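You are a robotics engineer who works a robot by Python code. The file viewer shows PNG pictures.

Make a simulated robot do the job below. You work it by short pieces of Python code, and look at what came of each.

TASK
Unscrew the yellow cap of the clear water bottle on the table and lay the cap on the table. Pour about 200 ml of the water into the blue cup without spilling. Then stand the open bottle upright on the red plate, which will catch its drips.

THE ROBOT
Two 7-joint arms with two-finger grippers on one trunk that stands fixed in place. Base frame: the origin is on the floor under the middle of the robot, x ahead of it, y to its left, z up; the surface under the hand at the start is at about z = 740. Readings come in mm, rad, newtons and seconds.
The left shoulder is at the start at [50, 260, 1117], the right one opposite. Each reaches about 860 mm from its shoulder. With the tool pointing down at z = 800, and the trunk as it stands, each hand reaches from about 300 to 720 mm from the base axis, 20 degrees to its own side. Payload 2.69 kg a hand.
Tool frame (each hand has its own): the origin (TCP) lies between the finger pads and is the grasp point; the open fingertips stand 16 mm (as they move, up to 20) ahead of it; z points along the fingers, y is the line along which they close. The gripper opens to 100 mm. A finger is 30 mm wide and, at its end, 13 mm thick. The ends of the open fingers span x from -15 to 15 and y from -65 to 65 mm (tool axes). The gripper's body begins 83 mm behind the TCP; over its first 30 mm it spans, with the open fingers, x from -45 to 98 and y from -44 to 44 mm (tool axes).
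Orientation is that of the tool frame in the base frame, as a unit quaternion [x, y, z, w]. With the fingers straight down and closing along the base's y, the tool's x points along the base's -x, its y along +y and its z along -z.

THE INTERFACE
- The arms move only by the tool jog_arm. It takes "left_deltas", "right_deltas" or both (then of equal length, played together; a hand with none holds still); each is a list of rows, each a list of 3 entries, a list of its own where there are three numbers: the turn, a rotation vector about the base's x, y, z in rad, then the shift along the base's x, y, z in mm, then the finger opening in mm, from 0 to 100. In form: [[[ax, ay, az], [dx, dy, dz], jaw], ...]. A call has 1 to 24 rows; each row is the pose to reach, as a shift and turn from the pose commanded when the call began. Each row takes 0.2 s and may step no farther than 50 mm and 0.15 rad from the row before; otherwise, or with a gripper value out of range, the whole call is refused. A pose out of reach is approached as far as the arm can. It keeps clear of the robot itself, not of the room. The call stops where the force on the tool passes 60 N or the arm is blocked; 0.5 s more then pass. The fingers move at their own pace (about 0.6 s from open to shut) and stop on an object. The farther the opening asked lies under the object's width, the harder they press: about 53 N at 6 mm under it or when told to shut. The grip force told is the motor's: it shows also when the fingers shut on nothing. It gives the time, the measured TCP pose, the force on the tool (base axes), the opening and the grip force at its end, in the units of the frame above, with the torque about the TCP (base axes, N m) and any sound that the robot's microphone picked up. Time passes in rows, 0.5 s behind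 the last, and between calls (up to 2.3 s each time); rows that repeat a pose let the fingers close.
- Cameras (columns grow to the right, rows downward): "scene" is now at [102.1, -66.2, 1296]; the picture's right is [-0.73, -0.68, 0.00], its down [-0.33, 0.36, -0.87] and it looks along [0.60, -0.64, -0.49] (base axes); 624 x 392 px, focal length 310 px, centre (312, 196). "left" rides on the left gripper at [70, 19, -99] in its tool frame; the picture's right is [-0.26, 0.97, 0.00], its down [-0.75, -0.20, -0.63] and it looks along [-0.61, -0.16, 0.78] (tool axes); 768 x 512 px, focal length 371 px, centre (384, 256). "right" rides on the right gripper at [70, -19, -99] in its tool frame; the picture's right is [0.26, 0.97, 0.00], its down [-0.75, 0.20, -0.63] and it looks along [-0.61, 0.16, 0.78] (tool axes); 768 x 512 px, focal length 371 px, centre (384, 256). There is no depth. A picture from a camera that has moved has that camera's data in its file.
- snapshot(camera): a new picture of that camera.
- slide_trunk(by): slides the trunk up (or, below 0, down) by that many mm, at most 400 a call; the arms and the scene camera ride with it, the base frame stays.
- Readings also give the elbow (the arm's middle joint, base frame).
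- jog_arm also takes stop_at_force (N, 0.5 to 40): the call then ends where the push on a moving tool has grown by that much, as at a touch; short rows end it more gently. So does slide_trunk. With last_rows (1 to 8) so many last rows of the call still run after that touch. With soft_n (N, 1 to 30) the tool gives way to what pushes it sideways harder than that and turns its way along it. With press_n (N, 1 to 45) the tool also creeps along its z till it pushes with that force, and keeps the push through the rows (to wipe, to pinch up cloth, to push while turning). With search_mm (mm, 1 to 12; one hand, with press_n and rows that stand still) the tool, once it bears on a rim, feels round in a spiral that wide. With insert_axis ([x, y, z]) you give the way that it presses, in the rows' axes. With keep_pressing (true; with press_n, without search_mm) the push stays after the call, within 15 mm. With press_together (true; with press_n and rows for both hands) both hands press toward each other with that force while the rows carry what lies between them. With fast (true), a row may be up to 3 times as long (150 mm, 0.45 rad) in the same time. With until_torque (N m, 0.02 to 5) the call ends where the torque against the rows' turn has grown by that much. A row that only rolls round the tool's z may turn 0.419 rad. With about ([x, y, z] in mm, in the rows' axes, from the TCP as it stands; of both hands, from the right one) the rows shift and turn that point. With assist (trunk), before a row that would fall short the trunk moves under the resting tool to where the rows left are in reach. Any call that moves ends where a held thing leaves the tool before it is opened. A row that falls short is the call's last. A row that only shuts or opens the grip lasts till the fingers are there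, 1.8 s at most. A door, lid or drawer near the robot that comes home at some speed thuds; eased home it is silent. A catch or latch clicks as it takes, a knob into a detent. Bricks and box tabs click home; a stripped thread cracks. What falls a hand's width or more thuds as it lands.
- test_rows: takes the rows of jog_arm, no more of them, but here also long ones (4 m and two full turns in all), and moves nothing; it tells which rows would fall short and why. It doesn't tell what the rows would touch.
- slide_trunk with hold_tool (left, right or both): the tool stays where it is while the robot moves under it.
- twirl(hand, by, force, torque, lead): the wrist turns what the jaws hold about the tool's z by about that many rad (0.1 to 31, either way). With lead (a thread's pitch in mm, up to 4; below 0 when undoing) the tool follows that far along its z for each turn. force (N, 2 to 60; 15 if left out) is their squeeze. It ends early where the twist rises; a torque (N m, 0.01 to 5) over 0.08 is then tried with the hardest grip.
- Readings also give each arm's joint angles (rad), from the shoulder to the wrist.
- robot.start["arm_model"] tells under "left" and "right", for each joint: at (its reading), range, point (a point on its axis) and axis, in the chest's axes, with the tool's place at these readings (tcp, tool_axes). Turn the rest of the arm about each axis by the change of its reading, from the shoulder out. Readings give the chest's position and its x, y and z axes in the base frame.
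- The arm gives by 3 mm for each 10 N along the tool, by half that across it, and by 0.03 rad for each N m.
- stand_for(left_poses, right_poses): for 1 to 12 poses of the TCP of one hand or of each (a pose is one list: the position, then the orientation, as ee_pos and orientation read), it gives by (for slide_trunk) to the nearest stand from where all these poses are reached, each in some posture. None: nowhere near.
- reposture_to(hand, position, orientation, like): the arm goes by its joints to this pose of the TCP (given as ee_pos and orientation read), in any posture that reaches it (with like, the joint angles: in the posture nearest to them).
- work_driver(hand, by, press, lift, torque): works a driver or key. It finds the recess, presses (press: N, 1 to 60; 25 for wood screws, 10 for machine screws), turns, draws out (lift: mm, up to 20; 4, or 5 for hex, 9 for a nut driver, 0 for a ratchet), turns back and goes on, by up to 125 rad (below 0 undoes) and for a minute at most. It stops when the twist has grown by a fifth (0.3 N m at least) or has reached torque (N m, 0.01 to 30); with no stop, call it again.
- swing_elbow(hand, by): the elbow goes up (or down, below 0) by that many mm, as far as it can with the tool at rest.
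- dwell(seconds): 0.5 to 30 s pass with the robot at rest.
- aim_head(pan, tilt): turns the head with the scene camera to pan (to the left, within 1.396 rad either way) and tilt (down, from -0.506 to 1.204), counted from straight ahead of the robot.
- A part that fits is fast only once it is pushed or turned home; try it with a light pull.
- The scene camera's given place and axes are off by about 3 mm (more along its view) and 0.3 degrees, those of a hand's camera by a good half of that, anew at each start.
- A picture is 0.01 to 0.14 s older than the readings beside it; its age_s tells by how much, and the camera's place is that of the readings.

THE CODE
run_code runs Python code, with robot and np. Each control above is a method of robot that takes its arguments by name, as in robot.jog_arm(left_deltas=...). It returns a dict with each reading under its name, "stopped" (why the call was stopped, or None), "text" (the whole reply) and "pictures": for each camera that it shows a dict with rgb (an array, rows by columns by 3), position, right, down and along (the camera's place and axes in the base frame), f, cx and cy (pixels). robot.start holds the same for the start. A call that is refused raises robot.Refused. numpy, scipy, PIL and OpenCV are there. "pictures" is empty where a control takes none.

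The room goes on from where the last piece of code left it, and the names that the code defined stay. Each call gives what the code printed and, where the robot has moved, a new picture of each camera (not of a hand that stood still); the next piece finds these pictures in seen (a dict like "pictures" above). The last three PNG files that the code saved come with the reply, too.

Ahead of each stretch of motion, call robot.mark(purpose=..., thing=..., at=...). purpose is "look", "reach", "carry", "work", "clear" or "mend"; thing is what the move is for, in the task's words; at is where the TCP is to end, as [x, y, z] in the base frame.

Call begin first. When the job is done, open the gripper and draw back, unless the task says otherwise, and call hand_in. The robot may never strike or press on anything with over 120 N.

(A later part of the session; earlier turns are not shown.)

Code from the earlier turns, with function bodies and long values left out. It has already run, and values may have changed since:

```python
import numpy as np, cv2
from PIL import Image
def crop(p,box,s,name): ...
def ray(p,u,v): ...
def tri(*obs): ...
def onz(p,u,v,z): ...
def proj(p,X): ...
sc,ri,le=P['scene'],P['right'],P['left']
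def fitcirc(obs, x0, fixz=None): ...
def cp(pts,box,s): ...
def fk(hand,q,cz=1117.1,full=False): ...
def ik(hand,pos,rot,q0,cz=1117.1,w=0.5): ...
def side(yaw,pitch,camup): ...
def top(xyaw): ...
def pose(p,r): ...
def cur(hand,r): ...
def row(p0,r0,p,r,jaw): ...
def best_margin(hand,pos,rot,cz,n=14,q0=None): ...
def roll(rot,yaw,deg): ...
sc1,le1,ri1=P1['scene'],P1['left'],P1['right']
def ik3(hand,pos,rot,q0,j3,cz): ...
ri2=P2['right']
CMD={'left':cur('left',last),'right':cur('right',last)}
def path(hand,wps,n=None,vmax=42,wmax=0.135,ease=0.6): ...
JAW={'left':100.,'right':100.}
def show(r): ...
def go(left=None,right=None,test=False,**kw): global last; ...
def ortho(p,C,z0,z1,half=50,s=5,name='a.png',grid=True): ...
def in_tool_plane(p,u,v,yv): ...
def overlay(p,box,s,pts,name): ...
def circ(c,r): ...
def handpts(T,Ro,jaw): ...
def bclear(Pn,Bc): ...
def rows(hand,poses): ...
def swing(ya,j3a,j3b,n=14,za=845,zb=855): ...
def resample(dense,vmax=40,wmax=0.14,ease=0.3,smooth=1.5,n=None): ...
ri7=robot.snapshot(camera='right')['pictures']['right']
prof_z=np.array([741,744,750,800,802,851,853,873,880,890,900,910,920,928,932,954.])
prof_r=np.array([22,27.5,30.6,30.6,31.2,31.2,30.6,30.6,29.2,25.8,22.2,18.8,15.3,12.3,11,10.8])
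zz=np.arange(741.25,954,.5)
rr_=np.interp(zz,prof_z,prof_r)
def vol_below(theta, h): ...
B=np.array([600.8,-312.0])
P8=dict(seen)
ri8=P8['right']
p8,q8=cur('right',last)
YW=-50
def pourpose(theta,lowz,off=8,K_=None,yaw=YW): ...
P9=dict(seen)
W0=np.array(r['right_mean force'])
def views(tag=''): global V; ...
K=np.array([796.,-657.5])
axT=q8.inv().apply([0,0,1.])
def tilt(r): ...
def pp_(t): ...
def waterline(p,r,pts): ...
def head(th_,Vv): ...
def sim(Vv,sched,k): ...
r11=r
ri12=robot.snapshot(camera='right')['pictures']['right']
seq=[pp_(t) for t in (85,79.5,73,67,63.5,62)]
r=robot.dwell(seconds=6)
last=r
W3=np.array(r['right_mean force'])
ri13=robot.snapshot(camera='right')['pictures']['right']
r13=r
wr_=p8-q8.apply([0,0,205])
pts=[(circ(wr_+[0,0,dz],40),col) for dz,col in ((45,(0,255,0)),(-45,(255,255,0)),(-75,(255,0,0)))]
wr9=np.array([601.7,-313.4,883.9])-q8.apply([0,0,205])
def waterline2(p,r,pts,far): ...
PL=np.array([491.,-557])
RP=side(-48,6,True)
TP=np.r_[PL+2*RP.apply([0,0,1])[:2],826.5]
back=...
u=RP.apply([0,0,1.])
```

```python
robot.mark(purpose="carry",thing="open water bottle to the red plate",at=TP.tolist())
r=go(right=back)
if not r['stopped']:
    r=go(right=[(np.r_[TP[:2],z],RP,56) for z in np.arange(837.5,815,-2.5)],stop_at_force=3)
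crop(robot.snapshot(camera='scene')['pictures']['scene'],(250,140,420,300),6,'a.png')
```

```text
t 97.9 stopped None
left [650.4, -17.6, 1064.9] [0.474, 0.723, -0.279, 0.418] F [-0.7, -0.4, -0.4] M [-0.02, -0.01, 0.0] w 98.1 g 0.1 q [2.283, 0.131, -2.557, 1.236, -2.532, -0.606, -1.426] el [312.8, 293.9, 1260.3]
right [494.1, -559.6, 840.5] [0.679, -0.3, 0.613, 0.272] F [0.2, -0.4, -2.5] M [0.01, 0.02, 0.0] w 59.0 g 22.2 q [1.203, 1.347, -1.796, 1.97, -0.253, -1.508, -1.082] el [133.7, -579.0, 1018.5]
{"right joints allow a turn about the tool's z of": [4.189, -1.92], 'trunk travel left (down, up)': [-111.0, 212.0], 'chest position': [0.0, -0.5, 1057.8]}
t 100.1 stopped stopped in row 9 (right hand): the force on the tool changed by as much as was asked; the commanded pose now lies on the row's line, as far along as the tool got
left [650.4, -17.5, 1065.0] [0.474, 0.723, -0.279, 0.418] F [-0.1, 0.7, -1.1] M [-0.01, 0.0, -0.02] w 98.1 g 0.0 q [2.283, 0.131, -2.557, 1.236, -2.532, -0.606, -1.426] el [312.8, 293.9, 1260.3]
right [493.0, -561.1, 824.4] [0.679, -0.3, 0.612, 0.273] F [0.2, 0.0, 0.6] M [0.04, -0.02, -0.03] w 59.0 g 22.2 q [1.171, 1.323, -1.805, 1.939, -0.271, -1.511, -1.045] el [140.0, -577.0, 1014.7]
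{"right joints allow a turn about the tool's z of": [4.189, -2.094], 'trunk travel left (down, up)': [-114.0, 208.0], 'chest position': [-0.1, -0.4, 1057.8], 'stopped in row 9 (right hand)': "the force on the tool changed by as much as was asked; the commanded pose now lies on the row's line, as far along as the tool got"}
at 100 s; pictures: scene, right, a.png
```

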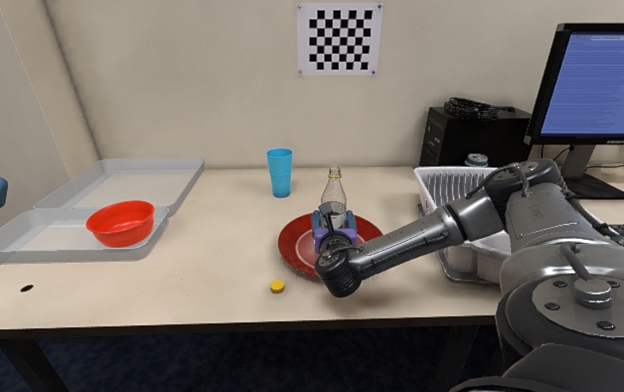

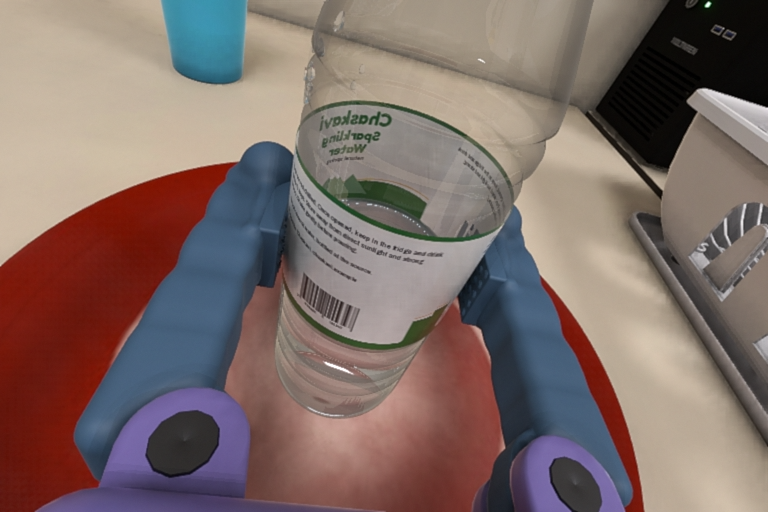

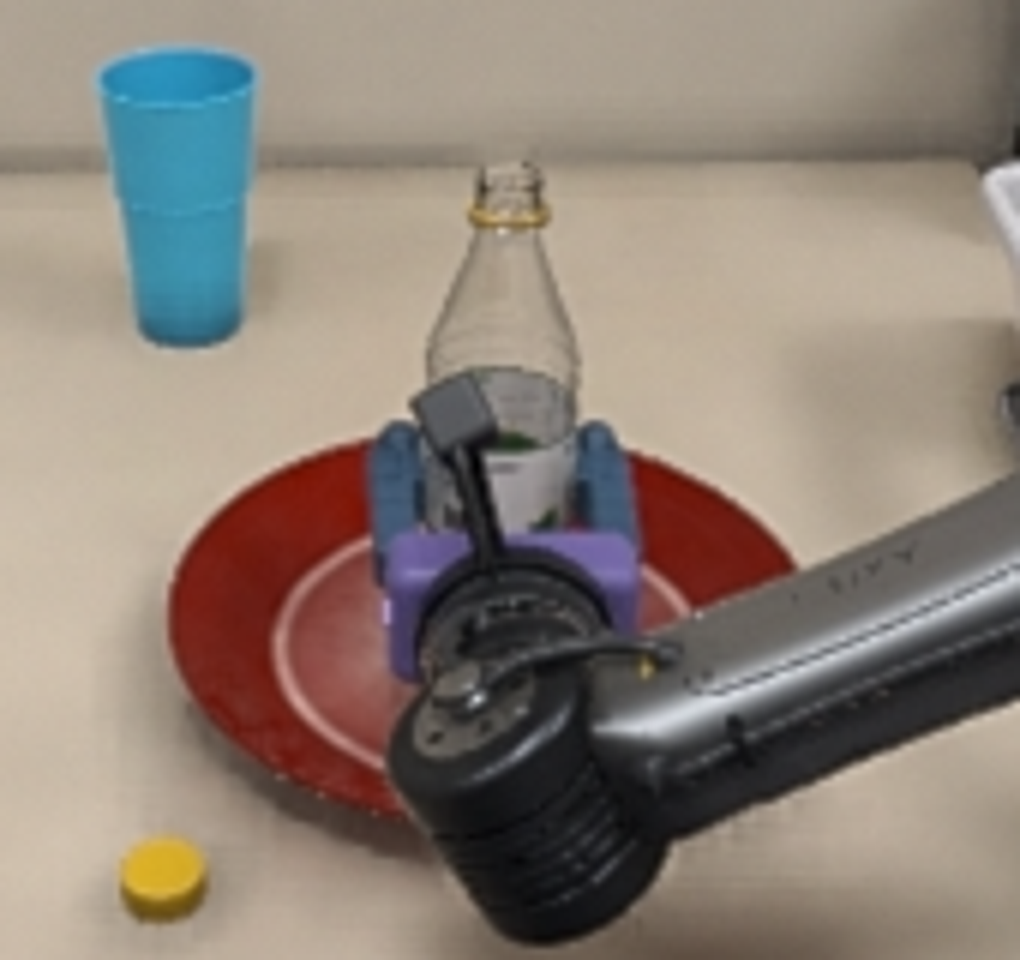

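```python
def level(p,r,pts):
    pt,qt=cur('right',r);ax=qt.apply(axT);c0=pt+qt.apply(q8.inv().apply(np.r_[B,p8[2]]-p8)*[1,0,1]);out=[]
    for u,v in pts:
        o,d=ray(p,u,v);ts=np.arange(30,250,.05);X=o+ts[:,None]*d;a=(X-c0)@ax
        rad=np.linalg.norm(X-c0-a[:,None]*ax,axis=1);i=np.where(rad<np.interp(a+p8[2],prof_z,prof_r))[0][-1]
        z=a[i]+p8[2];out.append((round(z,1),round(float(np.sum(np.pi*rr_[zz<z]**2)*.5/1000))))
    return out
print('after',level(seen['right'],last,[(360,201),(385,204),(410,215)]))
print('before',level(ri8,{'right_ee_pos':p8,'right_orientation':q8.as_quat()},[(370,8),(410,14),(460,31)]))
p0,r0=CMD['right'];u=RP.apply([0,0,1.]);JAW['right']=88.
out=[(p0,r0,j) for j in (64,74,84,88)]+path('right',[(p0-u*62+[0,0,6],RP,92),(p0-u*95+[0,25,70],side(-48,10,True),100)],n=9,ease=0.8)
t=go(right=out,test=True);print(t)
robot.mark(purpose="clear",thing="open water bottle",at=out[-1][0].tolist())
if t=='every row is in reach': r=go(right=out)
r=robot.dwell(seconds=1.0)
crop(robot.snapshot(camera='scene')['pictures']['scene'],(230,130,420,310),5,'a.png')
Image.fromarray(robot.snapshot(camera='left')['pictures']['left']['rgb'][::-1,::-1]).crop((380,250,768,512)).resize((1164,786),Image.BICUBIC).save('b.png')
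```

```text
after [(np.float64(811.7), 204), (np.float64(811.7), 204), (np.float64(810.5), 201)]
before [(np.float64(877.9), 404), (np.float64(878.3), 405), (np.float64(878.0), 404)]
every row is in reach
t 103.6 stopped None
left [650.4, -17.4, 1065.1] [0.474, 0.723, -0.279, 0.418] F [-0.7, 0.2, -0.2] M [0.03, 0.03, 0.01] w 98.1 g 0.1 q [2.283, 0.131, -2.557, 1.236, -2.532, -0.606, -1.426] el [312.8, 293.9, 1260.3]
right [429.5, -465.8, 903.8] [0.699, -0.313, 0.588, 0.26] F [0.8, -1.3, -0.8] M [0.01, 0.01, 0.02] w 99.4 g 0.1 q [1.23, 1.36, -1.682, 2.386, -0.119, -1.857, -1.251] el [133.9, -577.3, 1028.5]
{"right joints allow a turn about the tool's z of": [4.363, -1.745], 'trunk travel left (down, up)': [-114.0, 208.0], 'chest position': [-0.1, -0.4, 1057.8]}
at 105 s; pictures: scene, right, a.png, b.png
```

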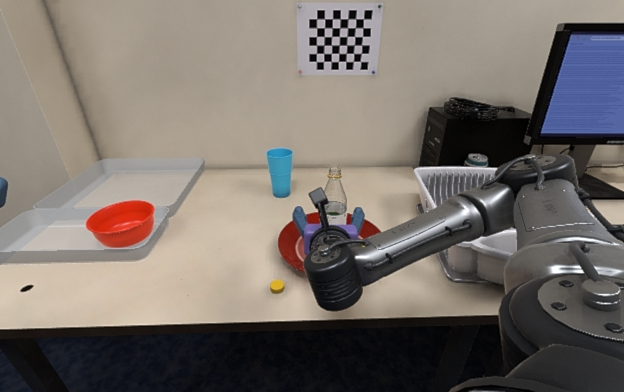

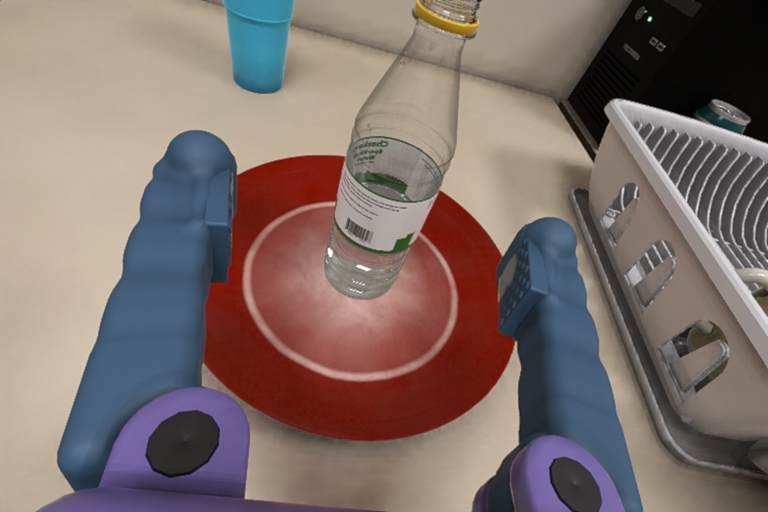

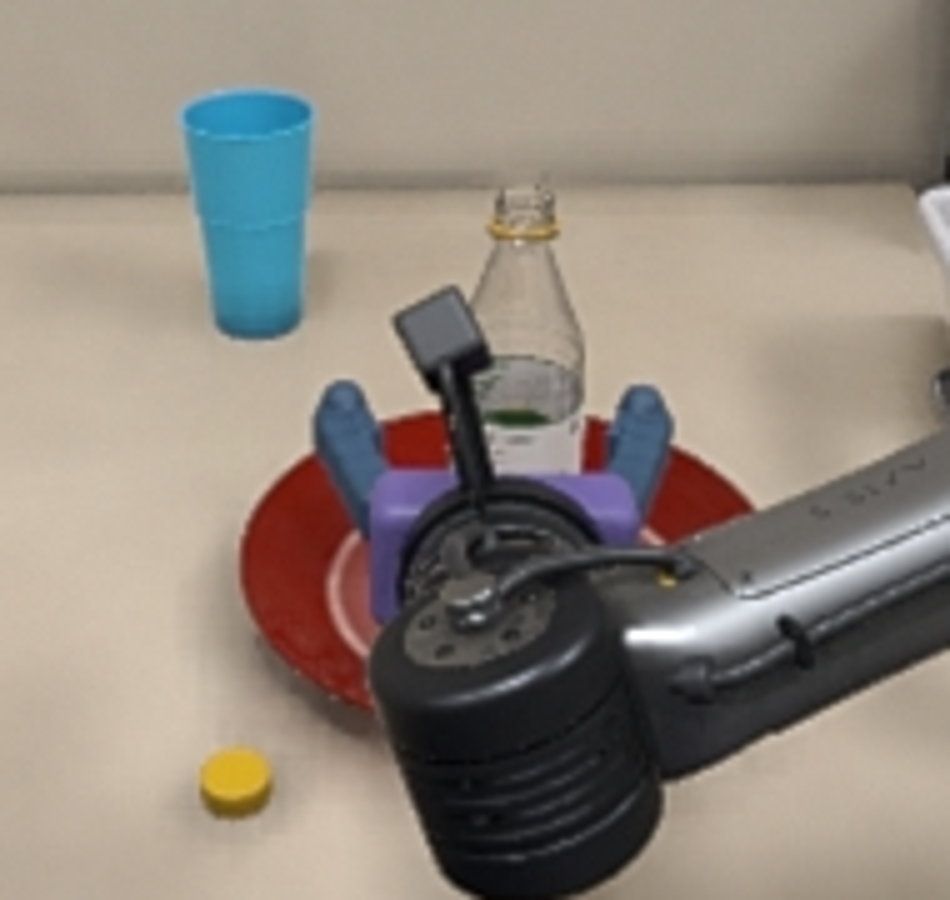

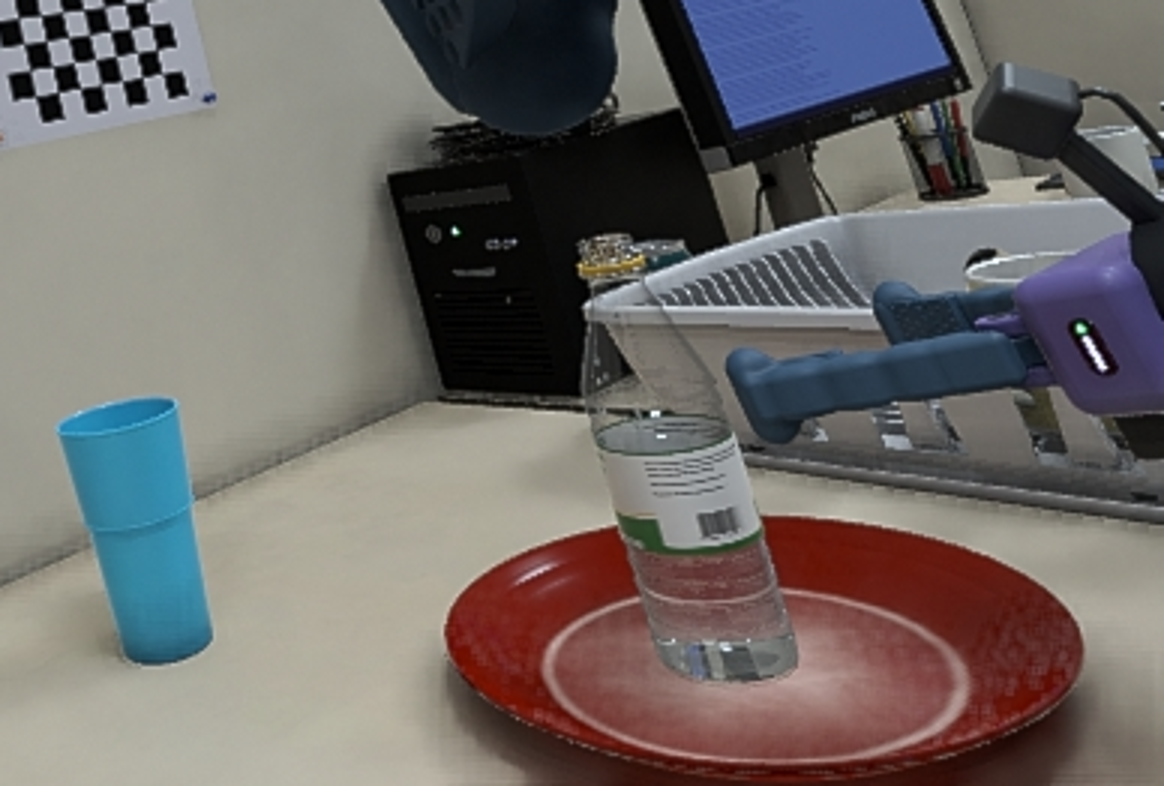

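Request:
hand_in()

```text
Handed in.
```

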